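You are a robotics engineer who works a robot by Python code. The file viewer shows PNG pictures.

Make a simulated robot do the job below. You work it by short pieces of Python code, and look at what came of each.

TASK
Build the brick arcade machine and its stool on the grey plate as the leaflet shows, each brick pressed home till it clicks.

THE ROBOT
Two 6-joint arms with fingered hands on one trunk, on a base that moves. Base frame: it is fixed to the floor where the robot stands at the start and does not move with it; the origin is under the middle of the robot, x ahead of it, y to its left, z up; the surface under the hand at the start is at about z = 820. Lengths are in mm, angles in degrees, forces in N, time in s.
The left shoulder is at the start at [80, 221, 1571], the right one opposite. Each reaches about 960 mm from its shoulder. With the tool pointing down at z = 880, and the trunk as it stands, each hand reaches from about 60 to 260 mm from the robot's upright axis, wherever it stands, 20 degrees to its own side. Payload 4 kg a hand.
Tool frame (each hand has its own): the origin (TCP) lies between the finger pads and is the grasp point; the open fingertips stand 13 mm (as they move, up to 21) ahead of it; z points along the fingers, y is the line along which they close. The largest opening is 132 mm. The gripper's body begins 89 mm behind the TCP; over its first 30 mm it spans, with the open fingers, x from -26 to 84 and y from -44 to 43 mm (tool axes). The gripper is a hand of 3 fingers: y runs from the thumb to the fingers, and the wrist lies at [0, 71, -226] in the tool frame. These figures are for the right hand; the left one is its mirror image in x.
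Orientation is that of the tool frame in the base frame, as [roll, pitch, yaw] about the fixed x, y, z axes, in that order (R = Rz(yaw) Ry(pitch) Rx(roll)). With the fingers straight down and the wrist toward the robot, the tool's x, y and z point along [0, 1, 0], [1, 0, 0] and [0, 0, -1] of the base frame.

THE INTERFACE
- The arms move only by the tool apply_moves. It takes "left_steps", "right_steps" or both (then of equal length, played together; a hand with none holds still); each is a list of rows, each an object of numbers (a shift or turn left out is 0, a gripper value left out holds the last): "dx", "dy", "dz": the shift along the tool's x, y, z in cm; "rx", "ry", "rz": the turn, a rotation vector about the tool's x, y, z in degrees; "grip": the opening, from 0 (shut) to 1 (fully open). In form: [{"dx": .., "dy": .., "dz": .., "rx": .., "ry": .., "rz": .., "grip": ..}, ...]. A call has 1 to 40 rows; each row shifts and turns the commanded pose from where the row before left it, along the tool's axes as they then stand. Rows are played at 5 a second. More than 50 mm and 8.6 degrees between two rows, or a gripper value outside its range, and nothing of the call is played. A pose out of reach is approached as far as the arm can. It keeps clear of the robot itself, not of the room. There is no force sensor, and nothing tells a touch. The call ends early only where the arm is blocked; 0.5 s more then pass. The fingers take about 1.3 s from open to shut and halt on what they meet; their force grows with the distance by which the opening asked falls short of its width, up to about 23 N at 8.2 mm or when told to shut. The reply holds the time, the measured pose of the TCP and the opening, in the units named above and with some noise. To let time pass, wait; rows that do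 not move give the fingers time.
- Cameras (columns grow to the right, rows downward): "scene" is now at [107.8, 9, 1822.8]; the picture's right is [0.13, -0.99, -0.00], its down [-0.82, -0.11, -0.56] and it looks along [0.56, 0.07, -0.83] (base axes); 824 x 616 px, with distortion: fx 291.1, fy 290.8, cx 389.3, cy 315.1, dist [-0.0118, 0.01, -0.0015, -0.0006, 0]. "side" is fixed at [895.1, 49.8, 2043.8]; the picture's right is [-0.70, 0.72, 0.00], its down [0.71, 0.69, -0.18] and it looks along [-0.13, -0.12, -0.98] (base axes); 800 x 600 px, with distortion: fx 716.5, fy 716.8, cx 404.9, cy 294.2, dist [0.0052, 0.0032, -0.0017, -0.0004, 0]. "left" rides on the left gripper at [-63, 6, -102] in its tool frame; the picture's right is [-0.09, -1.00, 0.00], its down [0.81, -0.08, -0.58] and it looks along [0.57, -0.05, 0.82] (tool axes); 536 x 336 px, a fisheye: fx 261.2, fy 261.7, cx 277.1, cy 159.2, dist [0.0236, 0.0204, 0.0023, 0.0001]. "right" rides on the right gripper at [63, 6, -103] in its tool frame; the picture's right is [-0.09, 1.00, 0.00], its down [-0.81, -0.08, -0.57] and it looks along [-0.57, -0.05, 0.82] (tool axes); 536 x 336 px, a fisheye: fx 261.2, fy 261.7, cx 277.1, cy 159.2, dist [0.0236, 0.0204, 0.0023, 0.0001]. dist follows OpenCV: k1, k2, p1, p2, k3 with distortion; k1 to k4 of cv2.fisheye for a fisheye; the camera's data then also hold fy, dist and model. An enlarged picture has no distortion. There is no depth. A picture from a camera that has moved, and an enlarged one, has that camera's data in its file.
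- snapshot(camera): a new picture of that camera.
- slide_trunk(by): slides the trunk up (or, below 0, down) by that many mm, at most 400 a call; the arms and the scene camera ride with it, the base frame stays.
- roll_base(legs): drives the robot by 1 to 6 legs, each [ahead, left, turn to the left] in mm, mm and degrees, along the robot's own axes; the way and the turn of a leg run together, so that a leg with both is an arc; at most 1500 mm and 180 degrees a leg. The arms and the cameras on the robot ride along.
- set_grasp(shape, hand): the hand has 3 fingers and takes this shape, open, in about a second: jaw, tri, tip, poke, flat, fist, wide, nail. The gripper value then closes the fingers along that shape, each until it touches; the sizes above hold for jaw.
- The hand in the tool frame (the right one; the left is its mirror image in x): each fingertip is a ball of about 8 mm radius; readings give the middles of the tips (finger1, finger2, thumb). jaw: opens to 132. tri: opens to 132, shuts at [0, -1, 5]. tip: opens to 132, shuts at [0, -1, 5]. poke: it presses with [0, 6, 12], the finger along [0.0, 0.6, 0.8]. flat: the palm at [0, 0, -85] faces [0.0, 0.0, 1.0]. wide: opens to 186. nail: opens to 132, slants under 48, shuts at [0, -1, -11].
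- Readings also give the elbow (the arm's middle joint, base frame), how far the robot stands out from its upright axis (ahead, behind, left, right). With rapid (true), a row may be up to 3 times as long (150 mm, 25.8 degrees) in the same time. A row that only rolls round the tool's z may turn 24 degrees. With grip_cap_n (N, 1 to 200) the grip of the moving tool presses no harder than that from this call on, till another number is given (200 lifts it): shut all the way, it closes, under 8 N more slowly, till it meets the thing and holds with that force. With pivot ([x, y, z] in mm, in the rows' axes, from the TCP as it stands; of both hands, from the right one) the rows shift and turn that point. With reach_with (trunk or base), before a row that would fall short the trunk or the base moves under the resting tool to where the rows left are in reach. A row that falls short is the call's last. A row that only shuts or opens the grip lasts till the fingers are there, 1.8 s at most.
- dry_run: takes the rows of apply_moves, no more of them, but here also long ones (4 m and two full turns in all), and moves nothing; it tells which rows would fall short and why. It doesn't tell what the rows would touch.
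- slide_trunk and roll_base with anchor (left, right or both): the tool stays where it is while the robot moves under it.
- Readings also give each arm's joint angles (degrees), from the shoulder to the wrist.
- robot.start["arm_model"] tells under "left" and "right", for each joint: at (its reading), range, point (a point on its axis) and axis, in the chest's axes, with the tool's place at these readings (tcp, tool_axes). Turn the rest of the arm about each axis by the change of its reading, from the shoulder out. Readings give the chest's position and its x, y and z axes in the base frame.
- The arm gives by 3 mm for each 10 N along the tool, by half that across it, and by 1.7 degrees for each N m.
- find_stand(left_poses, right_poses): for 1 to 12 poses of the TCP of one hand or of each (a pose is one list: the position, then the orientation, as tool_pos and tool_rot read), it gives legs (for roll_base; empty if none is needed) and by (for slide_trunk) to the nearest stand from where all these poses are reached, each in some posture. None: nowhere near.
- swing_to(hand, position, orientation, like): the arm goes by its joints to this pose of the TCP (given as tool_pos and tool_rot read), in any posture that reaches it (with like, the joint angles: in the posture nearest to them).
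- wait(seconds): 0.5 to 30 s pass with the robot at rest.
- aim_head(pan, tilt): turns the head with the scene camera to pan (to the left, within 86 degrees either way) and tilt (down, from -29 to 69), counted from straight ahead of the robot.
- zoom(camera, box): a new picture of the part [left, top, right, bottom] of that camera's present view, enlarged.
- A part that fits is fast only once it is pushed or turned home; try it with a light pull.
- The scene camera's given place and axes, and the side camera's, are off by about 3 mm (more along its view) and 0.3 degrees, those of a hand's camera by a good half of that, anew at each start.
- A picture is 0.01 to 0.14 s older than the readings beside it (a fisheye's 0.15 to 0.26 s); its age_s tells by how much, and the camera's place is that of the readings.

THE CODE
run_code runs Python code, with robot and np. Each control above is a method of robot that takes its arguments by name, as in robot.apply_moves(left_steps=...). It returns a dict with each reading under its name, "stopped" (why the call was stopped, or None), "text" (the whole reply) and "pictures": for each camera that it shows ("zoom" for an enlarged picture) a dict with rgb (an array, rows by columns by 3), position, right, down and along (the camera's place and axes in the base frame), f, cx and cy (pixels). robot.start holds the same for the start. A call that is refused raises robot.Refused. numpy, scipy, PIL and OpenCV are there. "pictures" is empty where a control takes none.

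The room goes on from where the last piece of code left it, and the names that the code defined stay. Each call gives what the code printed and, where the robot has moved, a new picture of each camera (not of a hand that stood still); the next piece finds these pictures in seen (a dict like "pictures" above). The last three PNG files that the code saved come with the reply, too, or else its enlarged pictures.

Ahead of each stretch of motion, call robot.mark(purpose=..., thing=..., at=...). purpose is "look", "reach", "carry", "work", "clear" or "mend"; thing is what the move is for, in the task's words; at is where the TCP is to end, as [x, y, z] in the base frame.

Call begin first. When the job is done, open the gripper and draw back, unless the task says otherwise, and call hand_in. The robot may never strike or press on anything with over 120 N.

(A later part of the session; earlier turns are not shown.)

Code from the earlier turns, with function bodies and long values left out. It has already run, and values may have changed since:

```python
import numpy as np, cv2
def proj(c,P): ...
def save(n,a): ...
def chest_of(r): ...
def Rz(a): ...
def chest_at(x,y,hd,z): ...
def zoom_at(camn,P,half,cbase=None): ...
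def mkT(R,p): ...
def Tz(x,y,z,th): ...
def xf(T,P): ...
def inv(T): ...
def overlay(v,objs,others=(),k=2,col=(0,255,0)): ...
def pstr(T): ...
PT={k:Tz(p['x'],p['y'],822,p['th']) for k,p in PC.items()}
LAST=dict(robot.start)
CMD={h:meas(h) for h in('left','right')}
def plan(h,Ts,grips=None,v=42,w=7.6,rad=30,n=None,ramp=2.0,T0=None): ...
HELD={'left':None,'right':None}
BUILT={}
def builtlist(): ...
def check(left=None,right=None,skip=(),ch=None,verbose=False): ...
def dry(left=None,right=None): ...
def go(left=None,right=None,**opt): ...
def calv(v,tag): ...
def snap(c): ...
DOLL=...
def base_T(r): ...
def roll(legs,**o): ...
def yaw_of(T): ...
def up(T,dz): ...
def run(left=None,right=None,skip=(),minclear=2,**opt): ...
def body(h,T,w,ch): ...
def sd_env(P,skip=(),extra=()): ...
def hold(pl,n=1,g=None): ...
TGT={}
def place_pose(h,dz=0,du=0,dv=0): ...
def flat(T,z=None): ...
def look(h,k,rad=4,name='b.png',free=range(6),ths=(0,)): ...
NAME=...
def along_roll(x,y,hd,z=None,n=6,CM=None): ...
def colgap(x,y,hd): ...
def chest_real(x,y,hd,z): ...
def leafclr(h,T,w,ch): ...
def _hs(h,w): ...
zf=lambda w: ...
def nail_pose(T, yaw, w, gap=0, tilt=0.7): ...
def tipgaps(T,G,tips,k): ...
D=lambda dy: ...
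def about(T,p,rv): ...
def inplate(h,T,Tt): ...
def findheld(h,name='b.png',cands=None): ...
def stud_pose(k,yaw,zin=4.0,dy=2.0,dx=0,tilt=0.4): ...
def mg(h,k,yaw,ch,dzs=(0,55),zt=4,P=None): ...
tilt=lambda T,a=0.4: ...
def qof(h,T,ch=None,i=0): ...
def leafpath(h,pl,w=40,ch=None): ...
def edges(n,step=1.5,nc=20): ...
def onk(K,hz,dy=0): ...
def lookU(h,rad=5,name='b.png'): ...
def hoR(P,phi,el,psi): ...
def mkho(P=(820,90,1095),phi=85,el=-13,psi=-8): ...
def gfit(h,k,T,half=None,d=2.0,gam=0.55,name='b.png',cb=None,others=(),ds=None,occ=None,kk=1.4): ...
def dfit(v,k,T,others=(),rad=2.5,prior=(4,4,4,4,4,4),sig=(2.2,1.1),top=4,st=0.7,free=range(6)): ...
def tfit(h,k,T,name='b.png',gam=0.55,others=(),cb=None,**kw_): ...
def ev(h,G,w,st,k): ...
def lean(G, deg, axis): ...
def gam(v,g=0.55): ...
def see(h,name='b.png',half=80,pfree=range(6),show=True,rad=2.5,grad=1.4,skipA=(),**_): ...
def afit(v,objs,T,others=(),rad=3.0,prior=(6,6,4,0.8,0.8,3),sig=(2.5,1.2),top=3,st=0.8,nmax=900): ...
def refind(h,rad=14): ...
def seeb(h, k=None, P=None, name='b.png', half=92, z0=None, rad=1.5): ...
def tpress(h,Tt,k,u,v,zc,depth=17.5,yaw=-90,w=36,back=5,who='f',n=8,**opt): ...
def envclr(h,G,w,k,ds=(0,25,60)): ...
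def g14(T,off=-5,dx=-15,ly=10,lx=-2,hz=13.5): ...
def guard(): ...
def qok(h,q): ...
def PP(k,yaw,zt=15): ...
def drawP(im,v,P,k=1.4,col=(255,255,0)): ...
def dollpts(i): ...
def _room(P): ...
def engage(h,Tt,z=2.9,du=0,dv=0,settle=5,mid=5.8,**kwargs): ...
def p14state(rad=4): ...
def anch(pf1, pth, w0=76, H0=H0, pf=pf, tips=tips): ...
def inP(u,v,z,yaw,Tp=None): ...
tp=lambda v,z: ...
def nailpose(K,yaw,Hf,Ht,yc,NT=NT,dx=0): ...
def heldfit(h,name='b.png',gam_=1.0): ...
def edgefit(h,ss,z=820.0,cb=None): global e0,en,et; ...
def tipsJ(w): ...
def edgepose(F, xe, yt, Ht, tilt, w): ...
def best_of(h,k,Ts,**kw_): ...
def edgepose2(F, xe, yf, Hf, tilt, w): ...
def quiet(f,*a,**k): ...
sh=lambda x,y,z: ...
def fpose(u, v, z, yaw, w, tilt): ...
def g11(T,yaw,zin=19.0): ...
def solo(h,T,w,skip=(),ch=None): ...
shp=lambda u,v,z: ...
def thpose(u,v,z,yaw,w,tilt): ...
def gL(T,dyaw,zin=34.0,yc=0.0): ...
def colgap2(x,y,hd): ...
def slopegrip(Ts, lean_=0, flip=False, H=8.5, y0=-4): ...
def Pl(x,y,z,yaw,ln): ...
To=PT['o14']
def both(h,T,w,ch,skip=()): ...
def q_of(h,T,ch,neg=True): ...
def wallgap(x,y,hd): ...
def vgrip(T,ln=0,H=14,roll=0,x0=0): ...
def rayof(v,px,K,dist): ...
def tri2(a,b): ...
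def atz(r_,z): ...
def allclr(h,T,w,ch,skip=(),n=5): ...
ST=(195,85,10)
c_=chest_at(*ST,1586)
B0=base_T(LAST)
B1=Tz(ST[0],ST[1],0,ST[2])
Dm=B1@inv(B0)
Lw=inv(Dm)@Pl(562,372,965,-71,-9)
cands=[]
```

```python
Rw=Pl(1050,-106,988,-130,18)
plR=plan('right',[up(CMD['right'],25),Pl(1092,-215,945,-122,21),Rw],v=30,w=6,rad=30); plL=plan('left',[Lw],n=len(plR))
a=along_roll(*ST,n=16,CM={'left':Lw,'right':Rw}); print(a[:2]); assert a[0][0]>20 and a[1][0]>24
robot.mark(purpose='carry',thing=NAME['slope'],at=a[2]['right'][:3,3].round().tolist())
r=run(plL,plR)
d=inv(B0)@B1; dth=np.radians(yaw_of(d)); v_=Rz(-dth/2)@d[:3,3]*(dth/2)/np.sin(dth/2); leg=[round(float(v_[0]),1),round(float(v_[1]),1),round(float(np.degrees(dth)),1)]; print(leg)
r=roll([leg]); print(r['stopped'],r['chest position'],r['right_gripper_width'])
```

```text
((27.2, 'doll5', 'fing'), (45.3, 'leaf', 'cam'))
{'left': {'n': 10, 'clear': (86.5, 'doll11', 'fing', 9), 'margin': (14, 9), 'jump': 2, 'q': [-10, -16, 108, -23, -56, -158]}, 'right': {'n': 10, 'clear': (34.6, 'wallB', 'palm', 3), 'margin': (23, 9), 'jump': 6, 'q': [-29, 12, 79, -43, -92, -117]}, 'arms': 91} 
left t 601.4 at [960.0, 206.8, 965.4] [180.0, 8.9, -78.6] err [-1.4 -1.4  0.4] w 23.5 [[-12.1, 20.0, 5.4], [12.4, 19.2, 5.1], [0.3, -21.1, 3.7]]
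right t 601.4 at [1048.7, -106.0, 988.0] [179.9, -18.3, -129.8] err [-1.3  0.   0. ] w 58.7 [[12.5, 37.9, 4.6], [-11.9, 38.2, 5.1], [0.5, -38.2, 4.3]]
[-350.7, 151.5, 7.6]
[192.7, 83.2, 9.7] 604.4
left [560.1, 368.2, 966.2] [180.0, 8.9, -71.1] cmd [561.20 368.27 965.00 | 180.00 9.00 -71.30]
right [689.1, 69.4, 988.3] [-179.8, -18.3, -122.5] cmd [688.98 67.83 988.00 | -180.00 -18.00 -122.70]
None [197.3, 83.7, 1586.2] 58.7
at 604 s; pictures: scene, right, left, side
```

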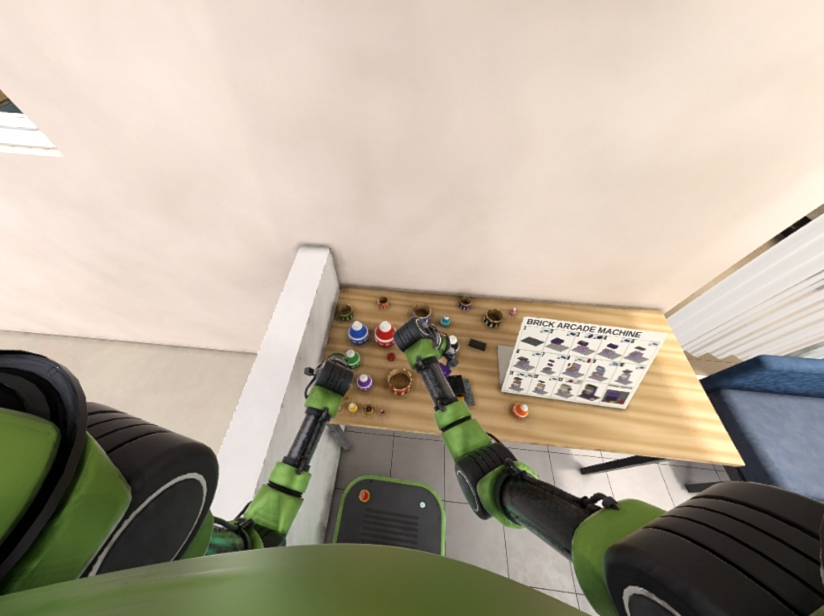

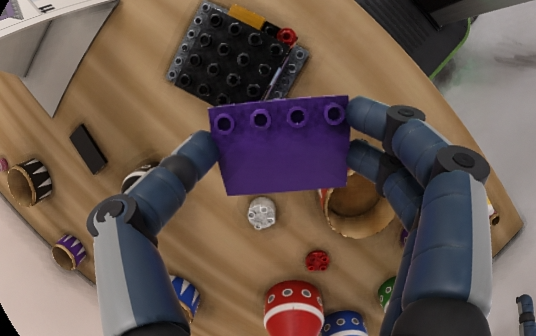

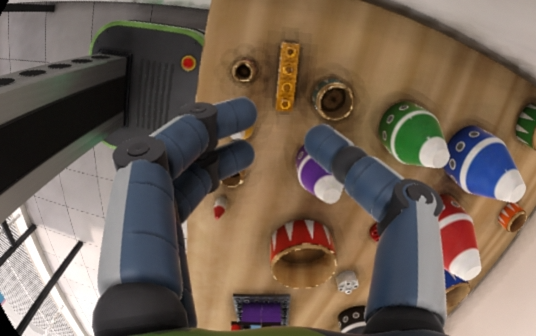

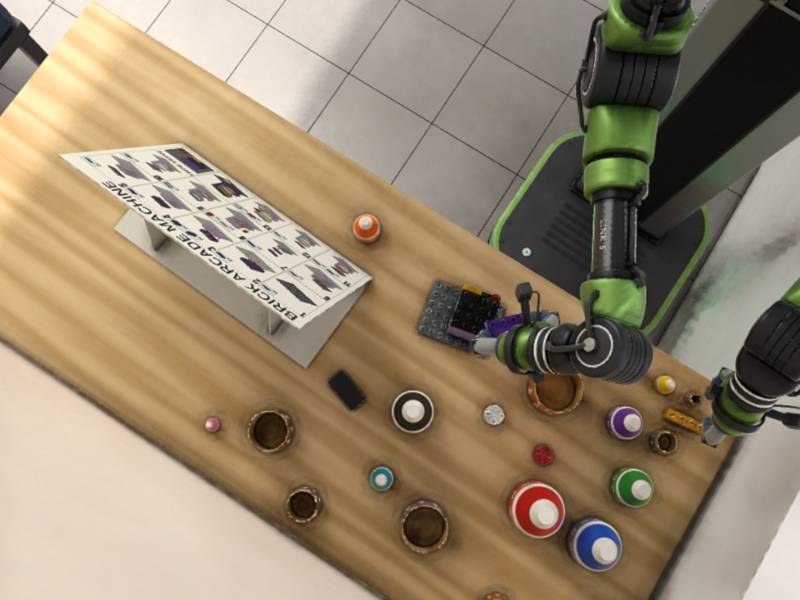

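```python
o,Tt=look('left','o14',rad=6,free=(0,1,2,5))
cb=snap('left'); v=calv(zoom_at('left',xf(o['T'],[0,5,10]),90,cb),'left'); im=overlay(v,[('o14',o['T'])],k=1.6)
for i in (10,16,15):
    x,y,r_,hh,_=DOLL[i]
    for z in (822,822+hh):
        P=np.array([(x+r_*np.cos(a),y+r_*np.sin(a),z) for a in np.linspace(0,2*np.pi,40)]); 
        for p in proj(v,P): cv2.circle(im,(int(p[0]*1.6),int(p[1]*1.6)),1,(255,0,255) if z>822 else (0,255,255),-1)
save('z.png',im)
```

```text
o14 [566.92 384.52 822.35 | 0.00 0.00 -71.12] was [567.02 383.92 822.00 | 0.00 0.00 -71.08] s 7.9 318 336 0.0 | in tool [9.48 -9.45 143.68 | 179.97 8.89 0.04]
at 604 s; pictures: b.png, z.png
```

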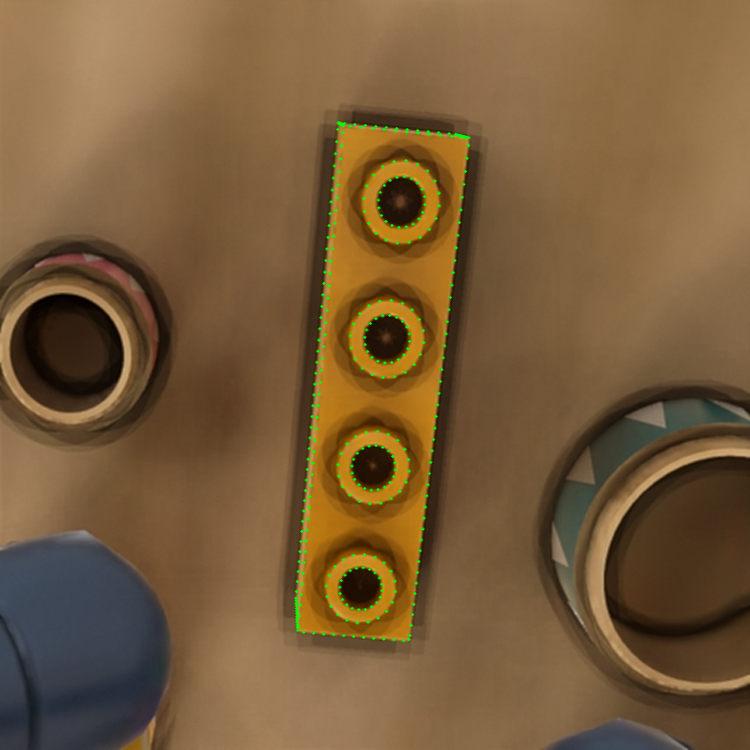

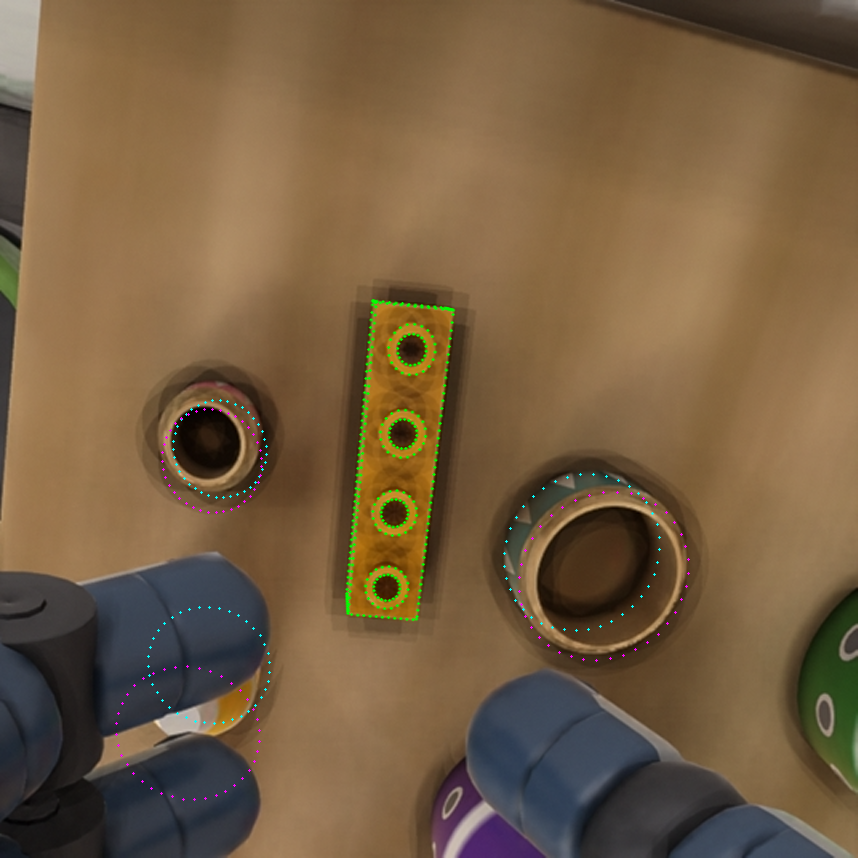

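```python
PT['o14']=flat(o['T'],822); To=PT['o14']; p=xf(To,[-2.1,-40.3,0]); DOLL[16]=(float(p[0]),float(p[1]),10.5,18,0)
CMD['left']=Tt; Ao=vgrip(To,-9,14.0,x0=-2); print(allclr('left',Ao,21,chest_of(LAST),('o14',)))
Rw2=Pl(672,-135,985,-150,21)
plR=plan('right',[Rw2],v=30); n=len(plR)
plL=hold(plan('left',[up(Ao,60),up(Ao,24)],grips=[21/132,None],n=n,rad=15),4); plR=hold(plR,4)
print(leafpath('right',plR,60))
robot.mark(purpose='reach',thing=NAME['o14'],at=Ao[:3,3].round().tolist())
r=run(plL,plR)
o,Tt=look('left','o14',rad=2.5); print(inplate('left',o['T'],Tt).tolist())
```

```text
[(1.8, 'doll10', 'fing', 5), (3.0, 'doll16', 'fing', 3), (19.5, 'wallL', 'cam', 24), (20.6, 'doll15', 'fing', 6), (52.6, 'doll7', 'fing', 14)]
([199, 180, 157, 137, 123, 115, 115, 120, 122, 122, 122, 122, 122], 19)
{'left': {'n': 13, 'clear': (10.9, 'o14', 'fing', 8), 'margin': (14, 0), 'jump': 3, 'q': [-7, -12, 87, -27, -40, -152]}, 'right': {'n': 13, 'clear': (47.4, 'k44', 'held', 2), 'margin': (19, 4), 'jump': 4, 'q': [-3, 4, 89, -45, -96, -119]}, 'arms': 96} 
left t 607.0 at [567.4, 384.9, 864.2] [179.9, 8.9, -71.1] err [ 0.9 -0.8 -0.3] w 21.8 [[-11.9, 19.5, 4.7], [12.0, 19.0, 5.2], [0.8, -19.5, 4.5]]
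right t 607.0 at [673.8, -134.0, 986.3] [-179.7, -21.3, -149.9] err [1.8 1.  1.3] w 58.7 [[12.5, 37.9, 4.6], [-11.9, 38.2, 5.1], [0.5, -38.2, 4.3]]
o14 [568.28 383.93 820.96 | -0.07 0.03 -71.08] was [566.92 384.52 822.00 | 0.00 0.00 -71.12] s 7.5 348 348 0.01 | in tool [8.27 -1.36 41.63 | 179.89 8.98 0.03]
[[-14.1, -20.9, 39.6], [9.4, -20.4, 35.4], [-1.6, 18.1, 37.9]]
at 607 s; pictures: scene, right, left, side, b.png
```

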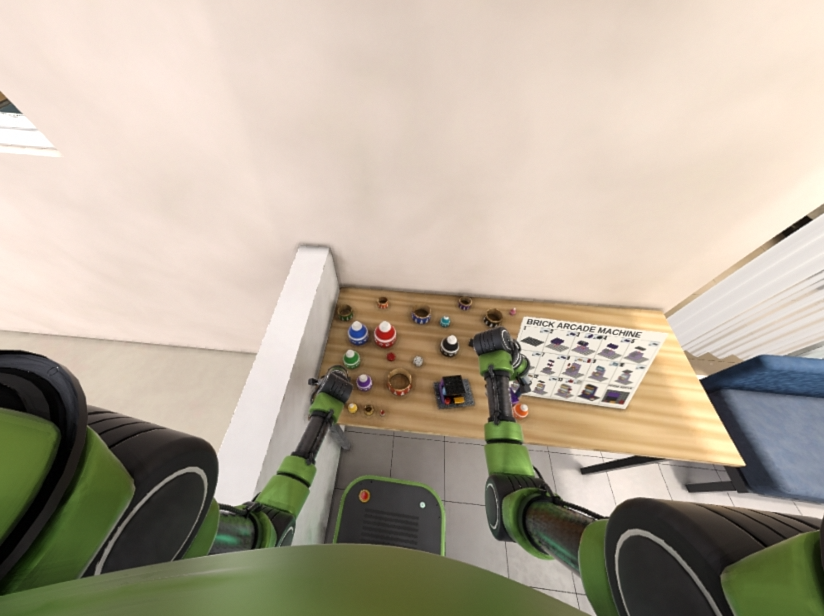

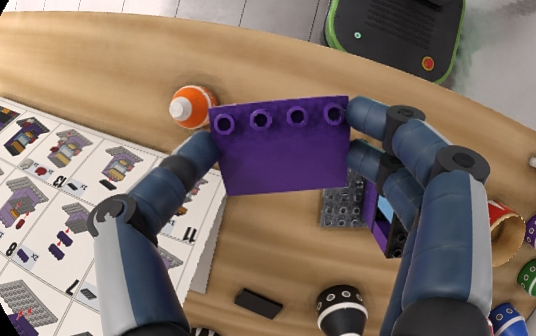

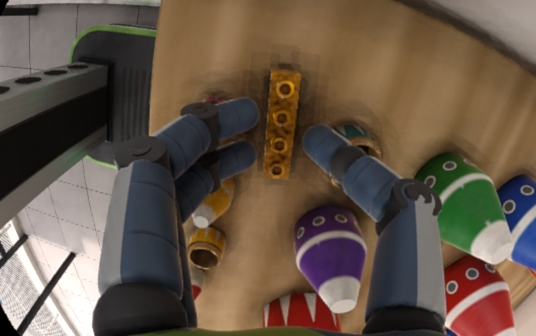

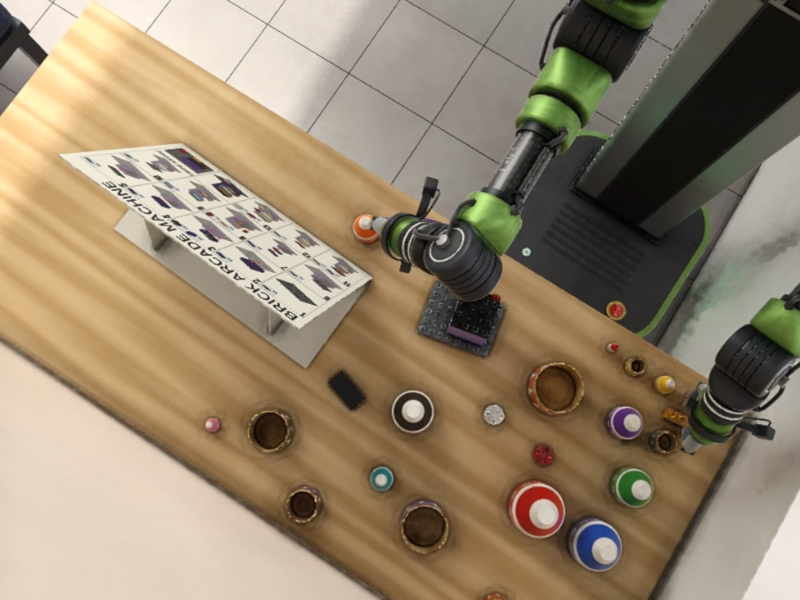

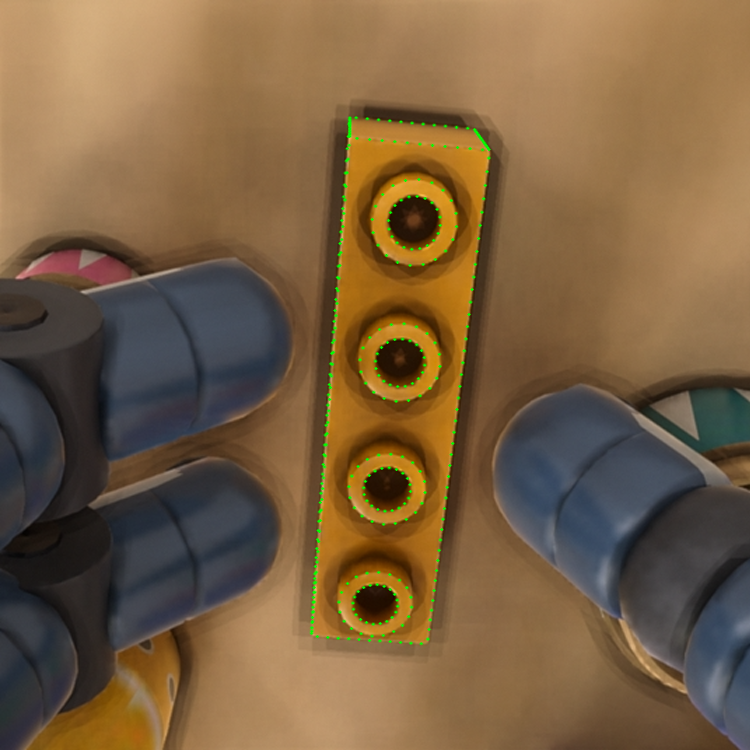

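```python
h='left'; PT['o14']=flat(o['T'],o['T'][2,3]); To=PT['o14']; CMD[h]=Tt
Ao=vgrip(To,-9,13.8,x0=-1.5)@mkT(np.eye(3),[0,0.1,0])
pl=hold(plan(h,[up(Ao,14),Ao],n=6,ramp=1.2,rad=3),3)
r=run(left=pl,skip=('o14',),minclear=-1)
o,Tt=look('left','o14',rad=1.5); print(inplate('left',o['T'],Tt).tolist())
```

```text
{'left': {'n': 9, 'clear': (-0.4, 'doll10', 'fing', 5), 'margin': (21, 0), 'jump': 1, 'q': [-7, -11, 81, -30, -36, -148]}, 'arms': 295} 
left t 608.9 at [567.9, 382.9, 840.3] [180.0, 8.9, -71.1] err [-0.  -1.7  1. ] w 21.8 [[-11.9, 19.5, 4.7], [12.0, 19.0, 5.2], [0.8, -19.5, 4.5]]
o14 [568.73 383.57 821.56 | -0.10 -0.03 -71.07] was [568.28 383.93 820.96 | 0.00 0.00 -71.08] s 7.9 352 352 0.0 | in tool [3.14 -0.45 18.14 | 179.88 8.92 0.05]
[[-12.8, -20.0, 15.6], [10.8, -19.5, 11.4], [-0.2, 19.0, 13.9]]
at 609 s; pictures: scene, left, side, b.png
```

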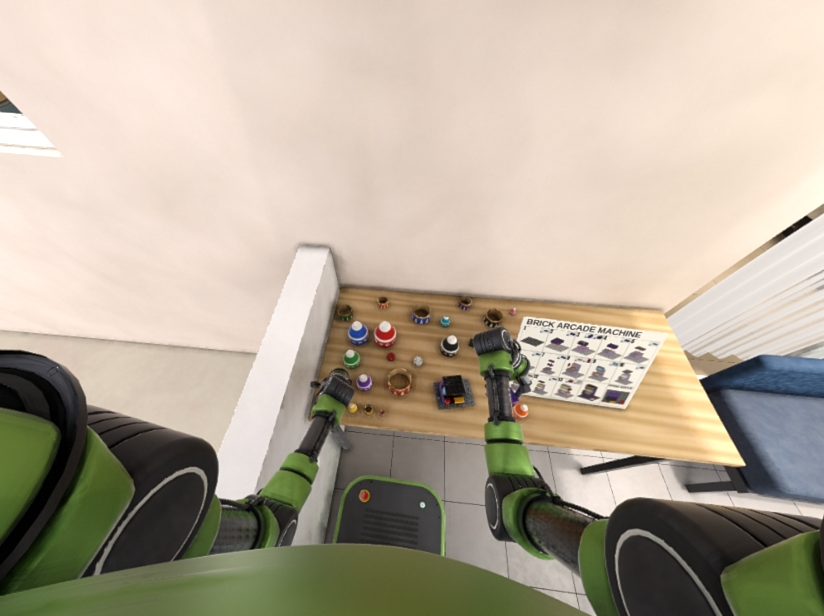

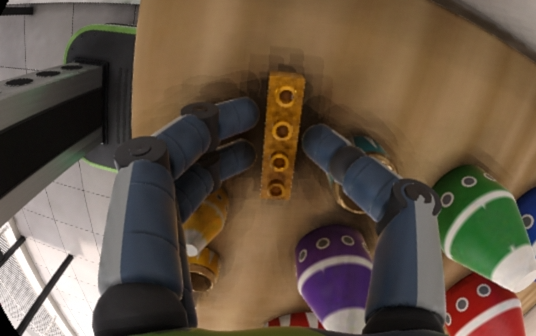

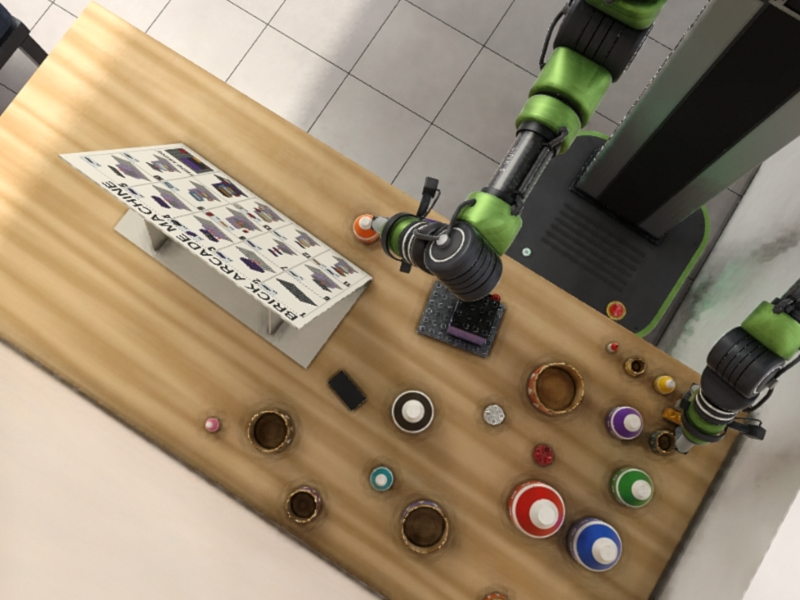

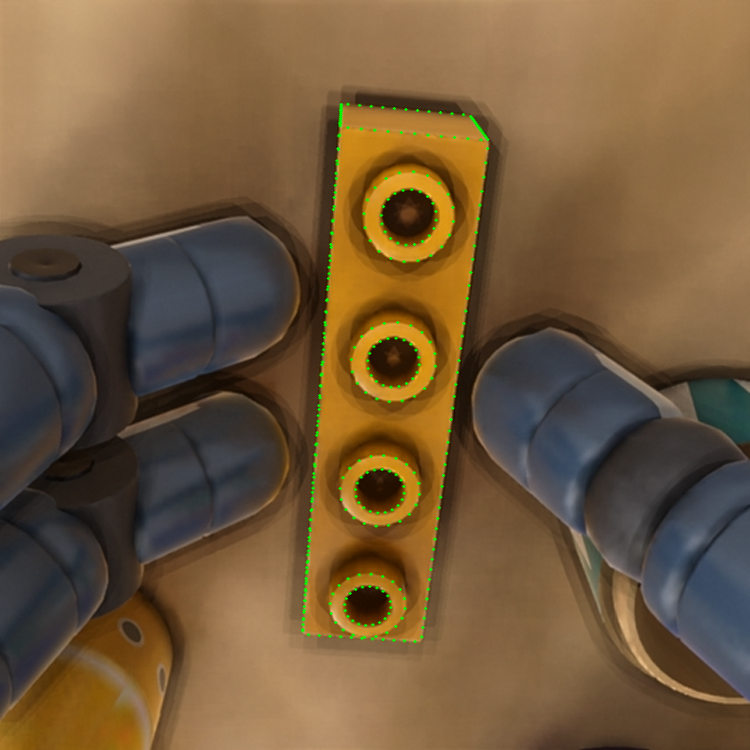

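```python
A=up(CMD[h],-0.3)
r=go(left=[(A,0.0),(A,0.0)],grip_cap_n=12)
HELD[h]=('o14',inv(Tt)@o['T']); TGT['o14']=Tz(-16,-24,96,0); PT.pop('o14')
robot.mark(purpose='carry',thing=NAME['o14'],at=place_pose(h,0)[:3,3].round().tolist())
r=go(left=plan(h,[up(A,32)],n=4,ramp=1))
o,Tt=findheld(h); HELD[h]=('o14',inv(Tt)@o['T'])
Hv=place_pose(h,12)
pl=hold(plan(h,[up(A,95),Pl(600,250,975,-70,-9),up(Hv,38),Hv],v=36,rad=35),5); print(len(pl),check(left=pl),dry(left=pl))
```

```text
left t 610.1 at [568.0, 382.8, 839.8] [179.9, 8.9, -71.1] err [ 0.1 -1.8  0.8] w 13.2 [[-12.3, 13.5, 5.3], [12.2, 15.0, 5.2], [-0.2, -13.2, 3.4]]
left t 611.3 at [567.8, 384.7, 872.8] [179.9, 8.9, -71.1] err [-0.1  0.1  1.8] w 13.2 [[-12.3, 13.5, 5.3], [12.2, 14.1, 5.6], [-0.2, -13.2, 3.4]]
in hand [3.15 -0.17 16.81 | -176.74 8.95 0.63] was [3.14 -0.45 18.14 | 179.88 8.92 0.05] world [570.24 382.60 854.92 | 3.07 -0.13 -71.76] 296 296 0.03
[[-13.3, -13.0, 14.5], [10.8, -13.6, 10.4], [-1.4, 13.8, 13.0]]
21 {'left': {'n': 21, 'clear': (8.2, 'k44', 'held', 15), 'margin': (16, 1), 'jump': 9, 'q': [-52, 28, 50, -39, -73, -107]}, 'arms': -81} ['left hand would fall short: row 12, 13, 14, 15, 16 (row 12: the arm would meet the other arm; short by 4.0 mm and 0.0 degrees; the last pose is in reach with the trunk moved by -300.0 mm; with reach_with the robot looks for a place from which the rows are in reach)']
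at 611 s; pictures: scene, left, side, b.png
```

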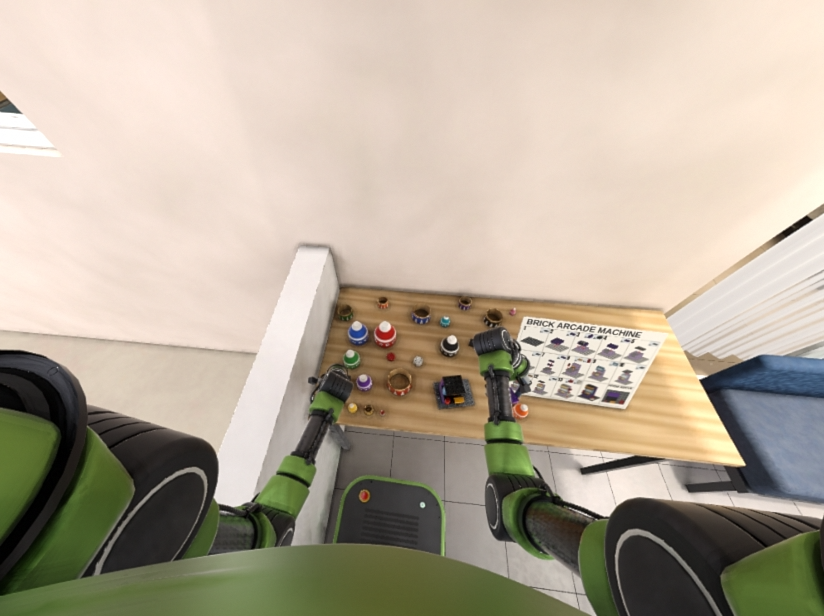

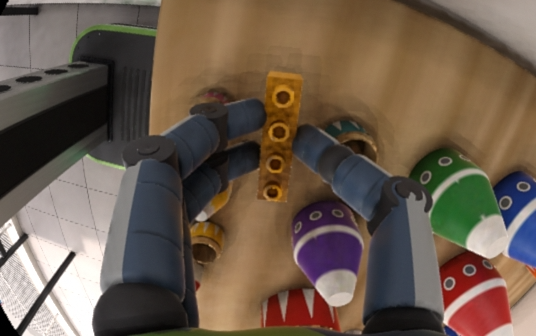

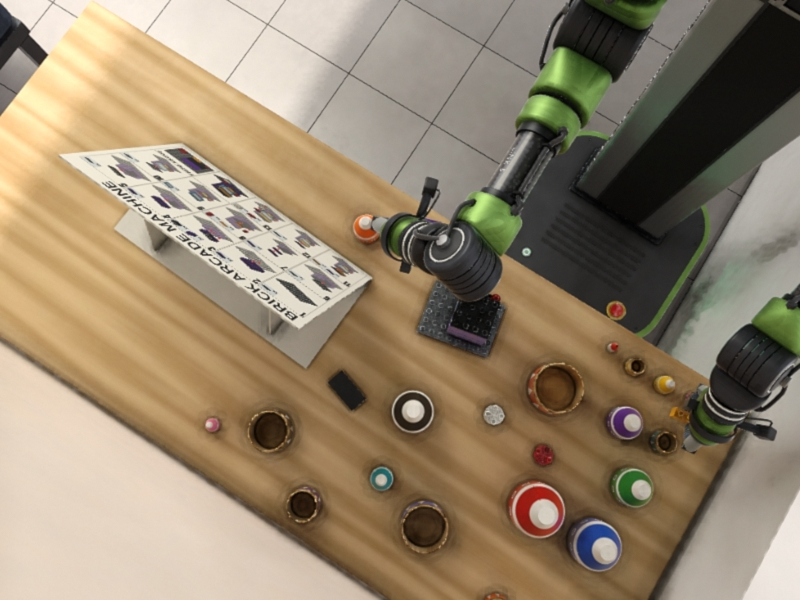

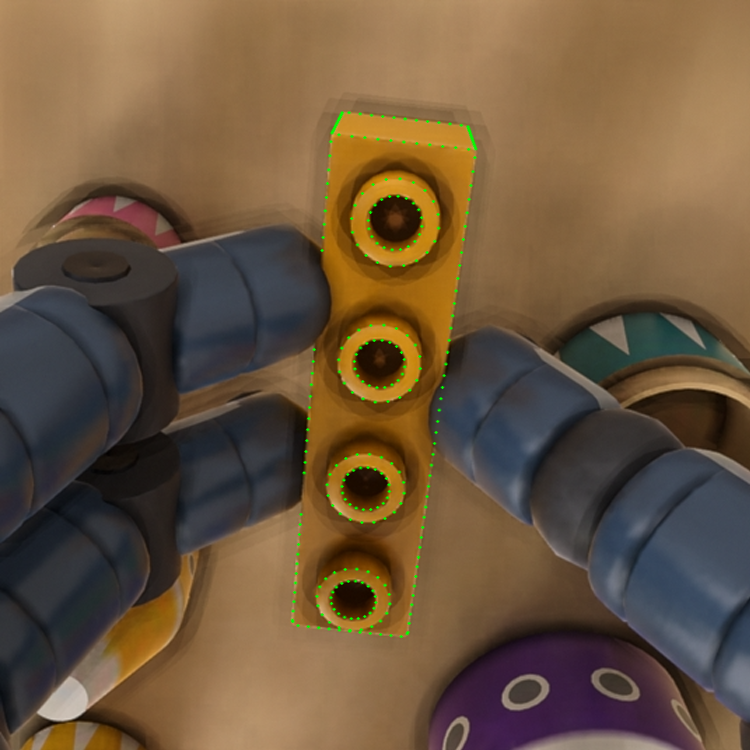

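```python
for Rw in [Pl(660,-230,990,-140,21),Pl(640,-260,990,-140,21),Pl(660,-270,990,-135,21),Pl(620,-290,990,-140,21)]:
    plR=hold(plan('right',[Rw],n=10),len(pl)-10); c=check(pl,plR); print(pstr(Rw),c['right'],c['arms'],min(leafpath('right',plR,60)[0]))
```

```text
[660.00 -230.00 990.00 | -180.00 -21.00 -140.00] {'n': 21, 'clear': (83.8, 'doll2', 'held', 6), 'margin': (20, 0), 'jump': 2, 'q': [10, -3, 97, -43, -81, -136]} -23 122
[640.00 -260.00 990.00 | -180.00 -21.00 -140.00] {'n': 21, 'clear': (83.7, 'doll2', 'held', 4), 'margin': (20, 0), 'jump': 3, 'q': [15, -5, 100, -42, -78, -140]} -11 123
[660.00 -270.00 990.00 | 180.00 -21.00 -135.00] {'n': 21, 'clear': (82.8, 'doll2', 'held', 4), 'margin': (20, 0), 'jump': 4, 'q': [16, -4, 98, -40, -74, -145]} 2 122
[620.00 -290.00 990.00 | -180.00 -21.00 -140.00] {'n': 21, 'clear': (84.0, 'doll2', 'held', 4), 'margin': (20, 0), 'jump': 4, 'q': [21, -8, 102, -40, -74, -144]} 11 124
at 611 s; pictures: none, as the robot has not moved
```

```python
for Rw in [Pl(630,-340,990,-135,21),Pl(640,-340,990,-130,21),Pl(620,-370,990,-135,21),Pl(600,-350,990,-140,21)]:
    plR=hold(plan('right',[Rw],n=10),len(pl)-10); c=check(pl,plR); print(pstr(Rw),c['right'],c['arms'],min(leafpath('right',plR,60)[0]),dry(pl,plR))
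```

```text
[630.00 -340.00 990.00 | 180.00 -21.00 -135.00] {'n': 21, 'clear': (82.1, 'doll2', 'held', 3), 'margin': (17, 9), 'jump': 5, 'q': [29, -6, 100, -35, -66, -155]} 59 123 ['every row is in reach']
[640.00 -340.00 990.00 | -180.00 -21.00 -130.00] {'n': 21, 'clear': (81.9, 'doll2', 'held', 3), 'margin': (12, 9), 'jump': 6, 'q': [29, -6, 100, -33, -64, -160]} 58 123 ['every row is in reach']
[620.00 -370.00 990.00 | 180.00 -21.00 -135.00] {'n': 21, 'clear': (82.5, 'doll2', 'held', 3), 'margin': (12, 9), 'jump': 6, 'q': [34, -5, 100, -33, -63, -160]} 88 124 ['every row is in reach']
[600.00 -350.00 990.00 | -180.00 -21.00 -140.00] {'n': 21, 'clear': (83.5, 'doll2', 'held', 3), 'margin': (19, 9), 'jump': 5, 'q': [32, -8, 103, -36, -67, -153]} 68 124 ['every row is in reach']
at 611 s; pictures: scene, side
```

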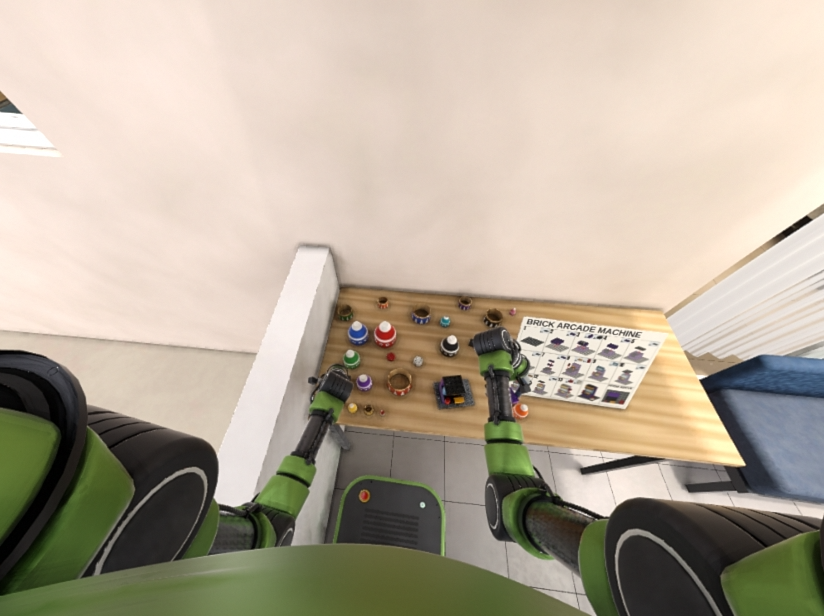

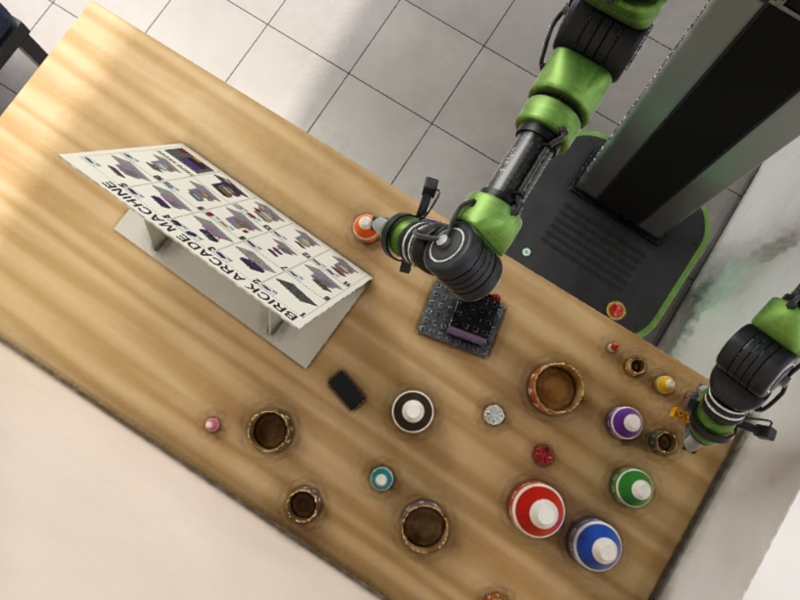

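```python
Rw=Pl(672,-345,990,-140,21); plR=hold(plan('right',[Rw],n=10),len(pl)-10); c=check(pl,plR); lf=min(leafpath('right',plR,60)[0]); print(c['arms'],lf); assert c['arms']>30 and lf>50
r=run(pl,plR)
Tt=see('left',half=90,rad=4)
```

```text
67 122
{'left': {'n': 21, 'clear': (8.2, 'k44', 'held', 15), 'margin': (16, 1), 'jump': 9, 'q': [-52, 28, 50, -39, -73, -107]}, 'right': {'n': 21, 'clear': (81.8, 'doll2', 'held', 3), 'margin': (20, 0), 'jump': 4, 'q': [27, 2, 92, -38, -70, -149]}, 'arms': 67} 
left t 616.5 at [672.8, 5.4, 949.9] [176.8, 8.9, -66.6] err [-1.1 -0.7  2.8] w 13.1 [[-12.3, 13.5, 5.3], [12.2, 14.1, 5.6], [-0.2, -13.2, 3.4]]
right t 616.5 at [675.0, -344.3, 991.3] [-179.9, -21.0, -139.8] err [3.  0.7 1.3] w 58.7 [[12.5, 37.9, 4.6], [-11.9, 38.2, 5.1], [0.5, -38.2, 4.3]]
off target [0.59 -0.45 14.81 | -0.11 0.17 -0.31] | in hand [3.05 -0.32 16.87 | -176.80 8.73 0.65] | plate [701.61 -0.21 821.72 | 0.12 0.06 -66.47]
   tool [673.27 4.56 949.62 | 176.87 8.98 -66.62] cmd [673.95 6.10 947.08 | 176.80 8.97 -66.36] score 5.75 n 2424 2524 0.23 tips [[-13.3, -13.2, 14.5], [10.9, -13.8, 10.5], [-1.3, 13.6, 13.1]]
at 616 s; pictures: scene, right, left, side, b.png
```

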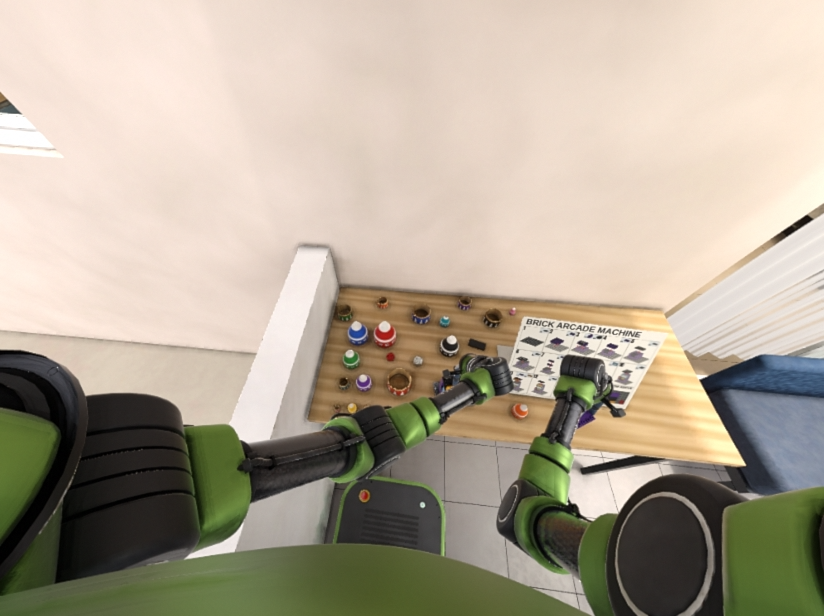

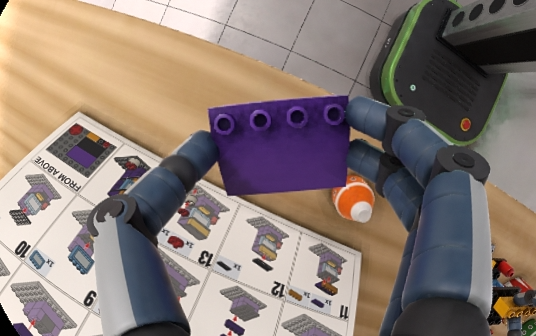

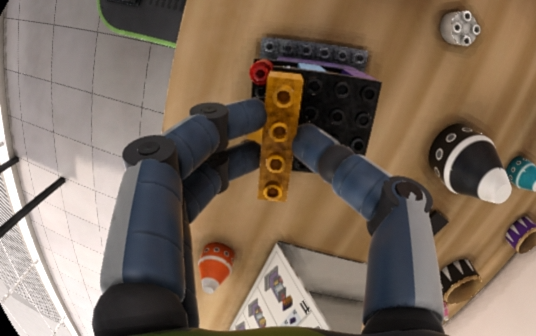

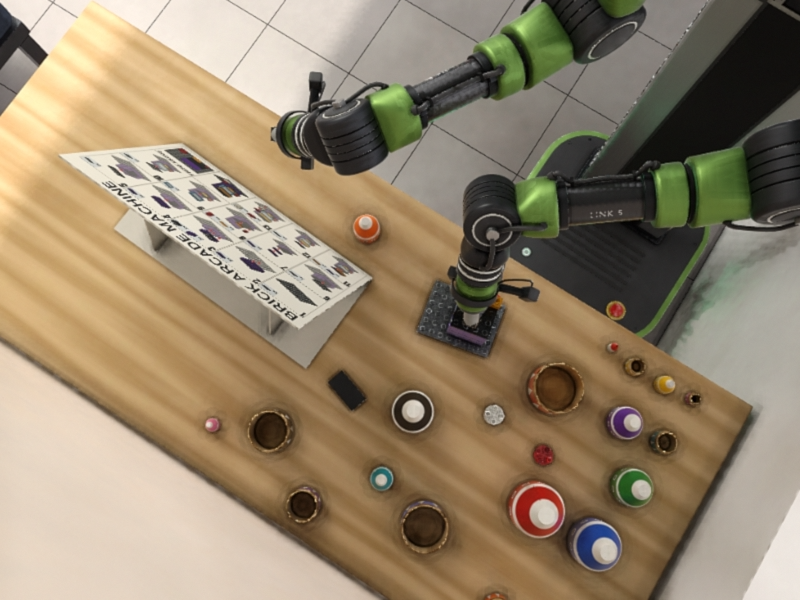

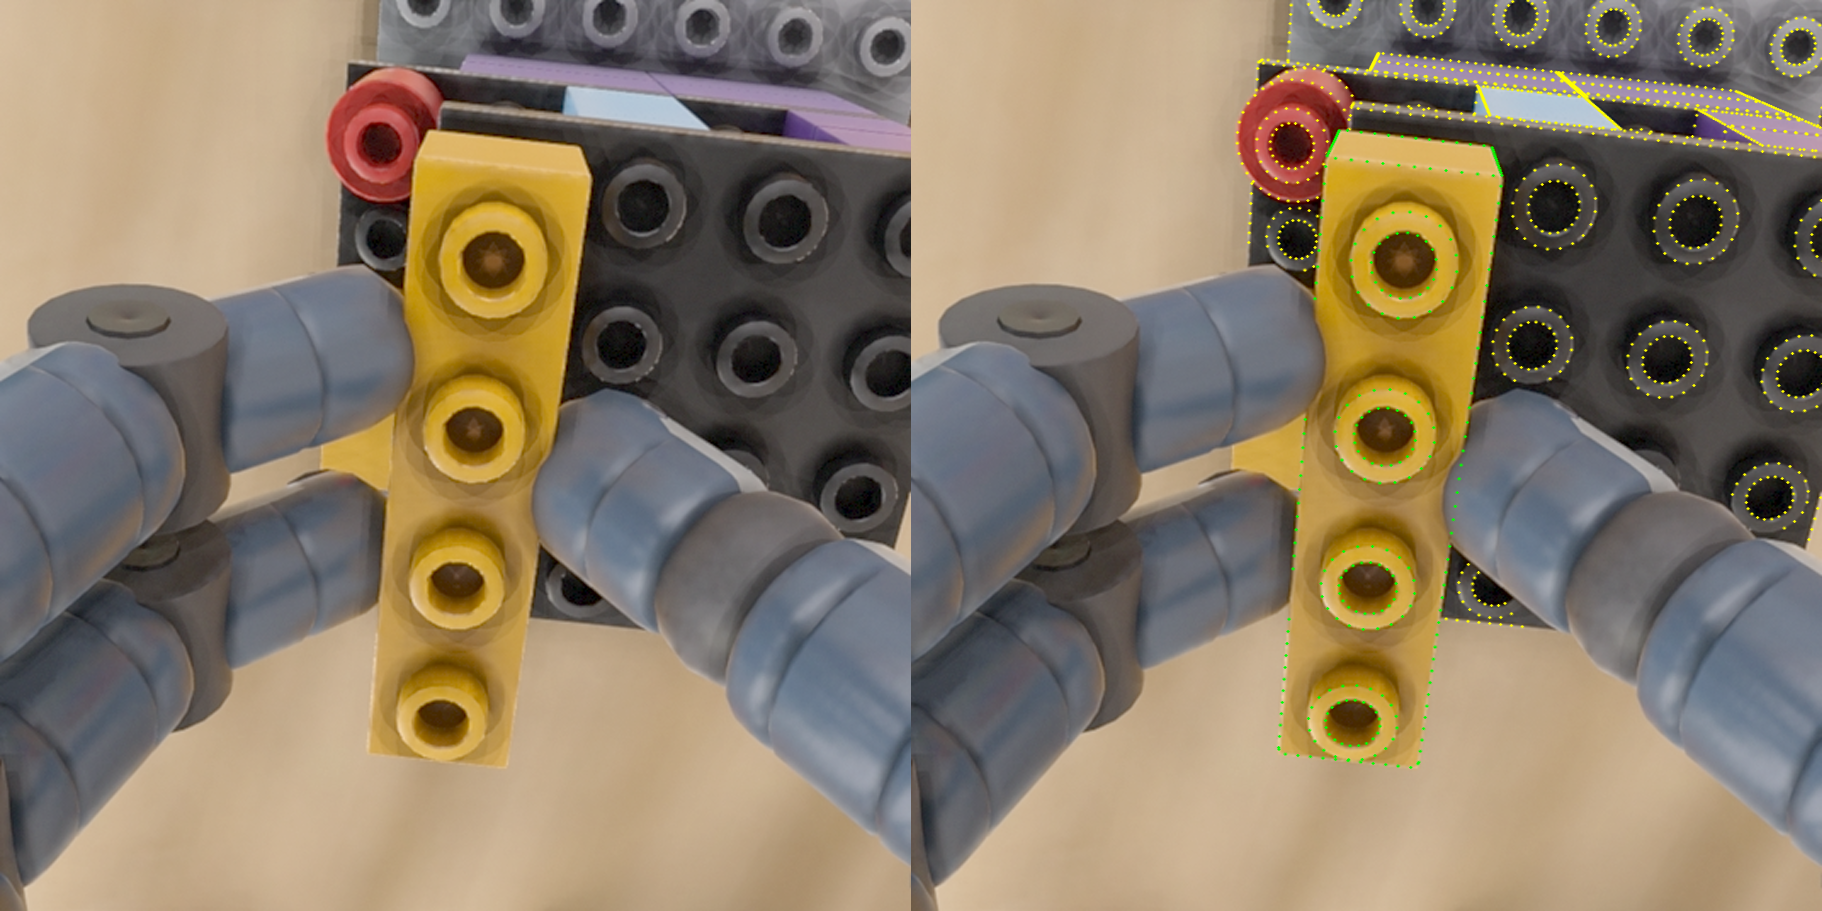

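```python
zz=robot.zoom(camera='right',box=[0,100,380,336])['pictures']['zoom']['rgb']; save('lf.png',cv2.resize(np.ascontiguousarray(zz[::-1,::-1]),None,fx=2.2,fy=2.2,interpolation=cv2.INTER_CUBIC))
Tt=engage('left',Tt,z=2.9,half=90)
```

```text
left t 618.4 at [674.0, 4.7, 936.8] [176.7, 8.9, -66.2] err [ 0.6 -0.6 -0.9] w 11.5 [[-12.3, 13.6, 4.9], [12.0, 13.0, 5.3], [-0.1, -14.7, 4.2]]
off target [-0.11 0.09 3.30 | -3.90 0.20 0.09] | in hand [2.91 -0.31 16.75 | 179.43 8.78 0.58] | plate [703.00 0.23 820.72 | 0.02 0.00 -66.21]
   tool [675.08 5.80 937.00 | 176.74 9.00 -66.04] cmd [673.41 5.33 937.71 | 176.98 8.81 -66.29] score 5.5 n 2381 2489 0.25 tips [[-13.1, -14.2, 13.9], [10.9, -13.3, 9.8], [-1.2, 14.2, 13.0]]
at 618 s; pictures: scene, left, side, lf.png, b.png
```

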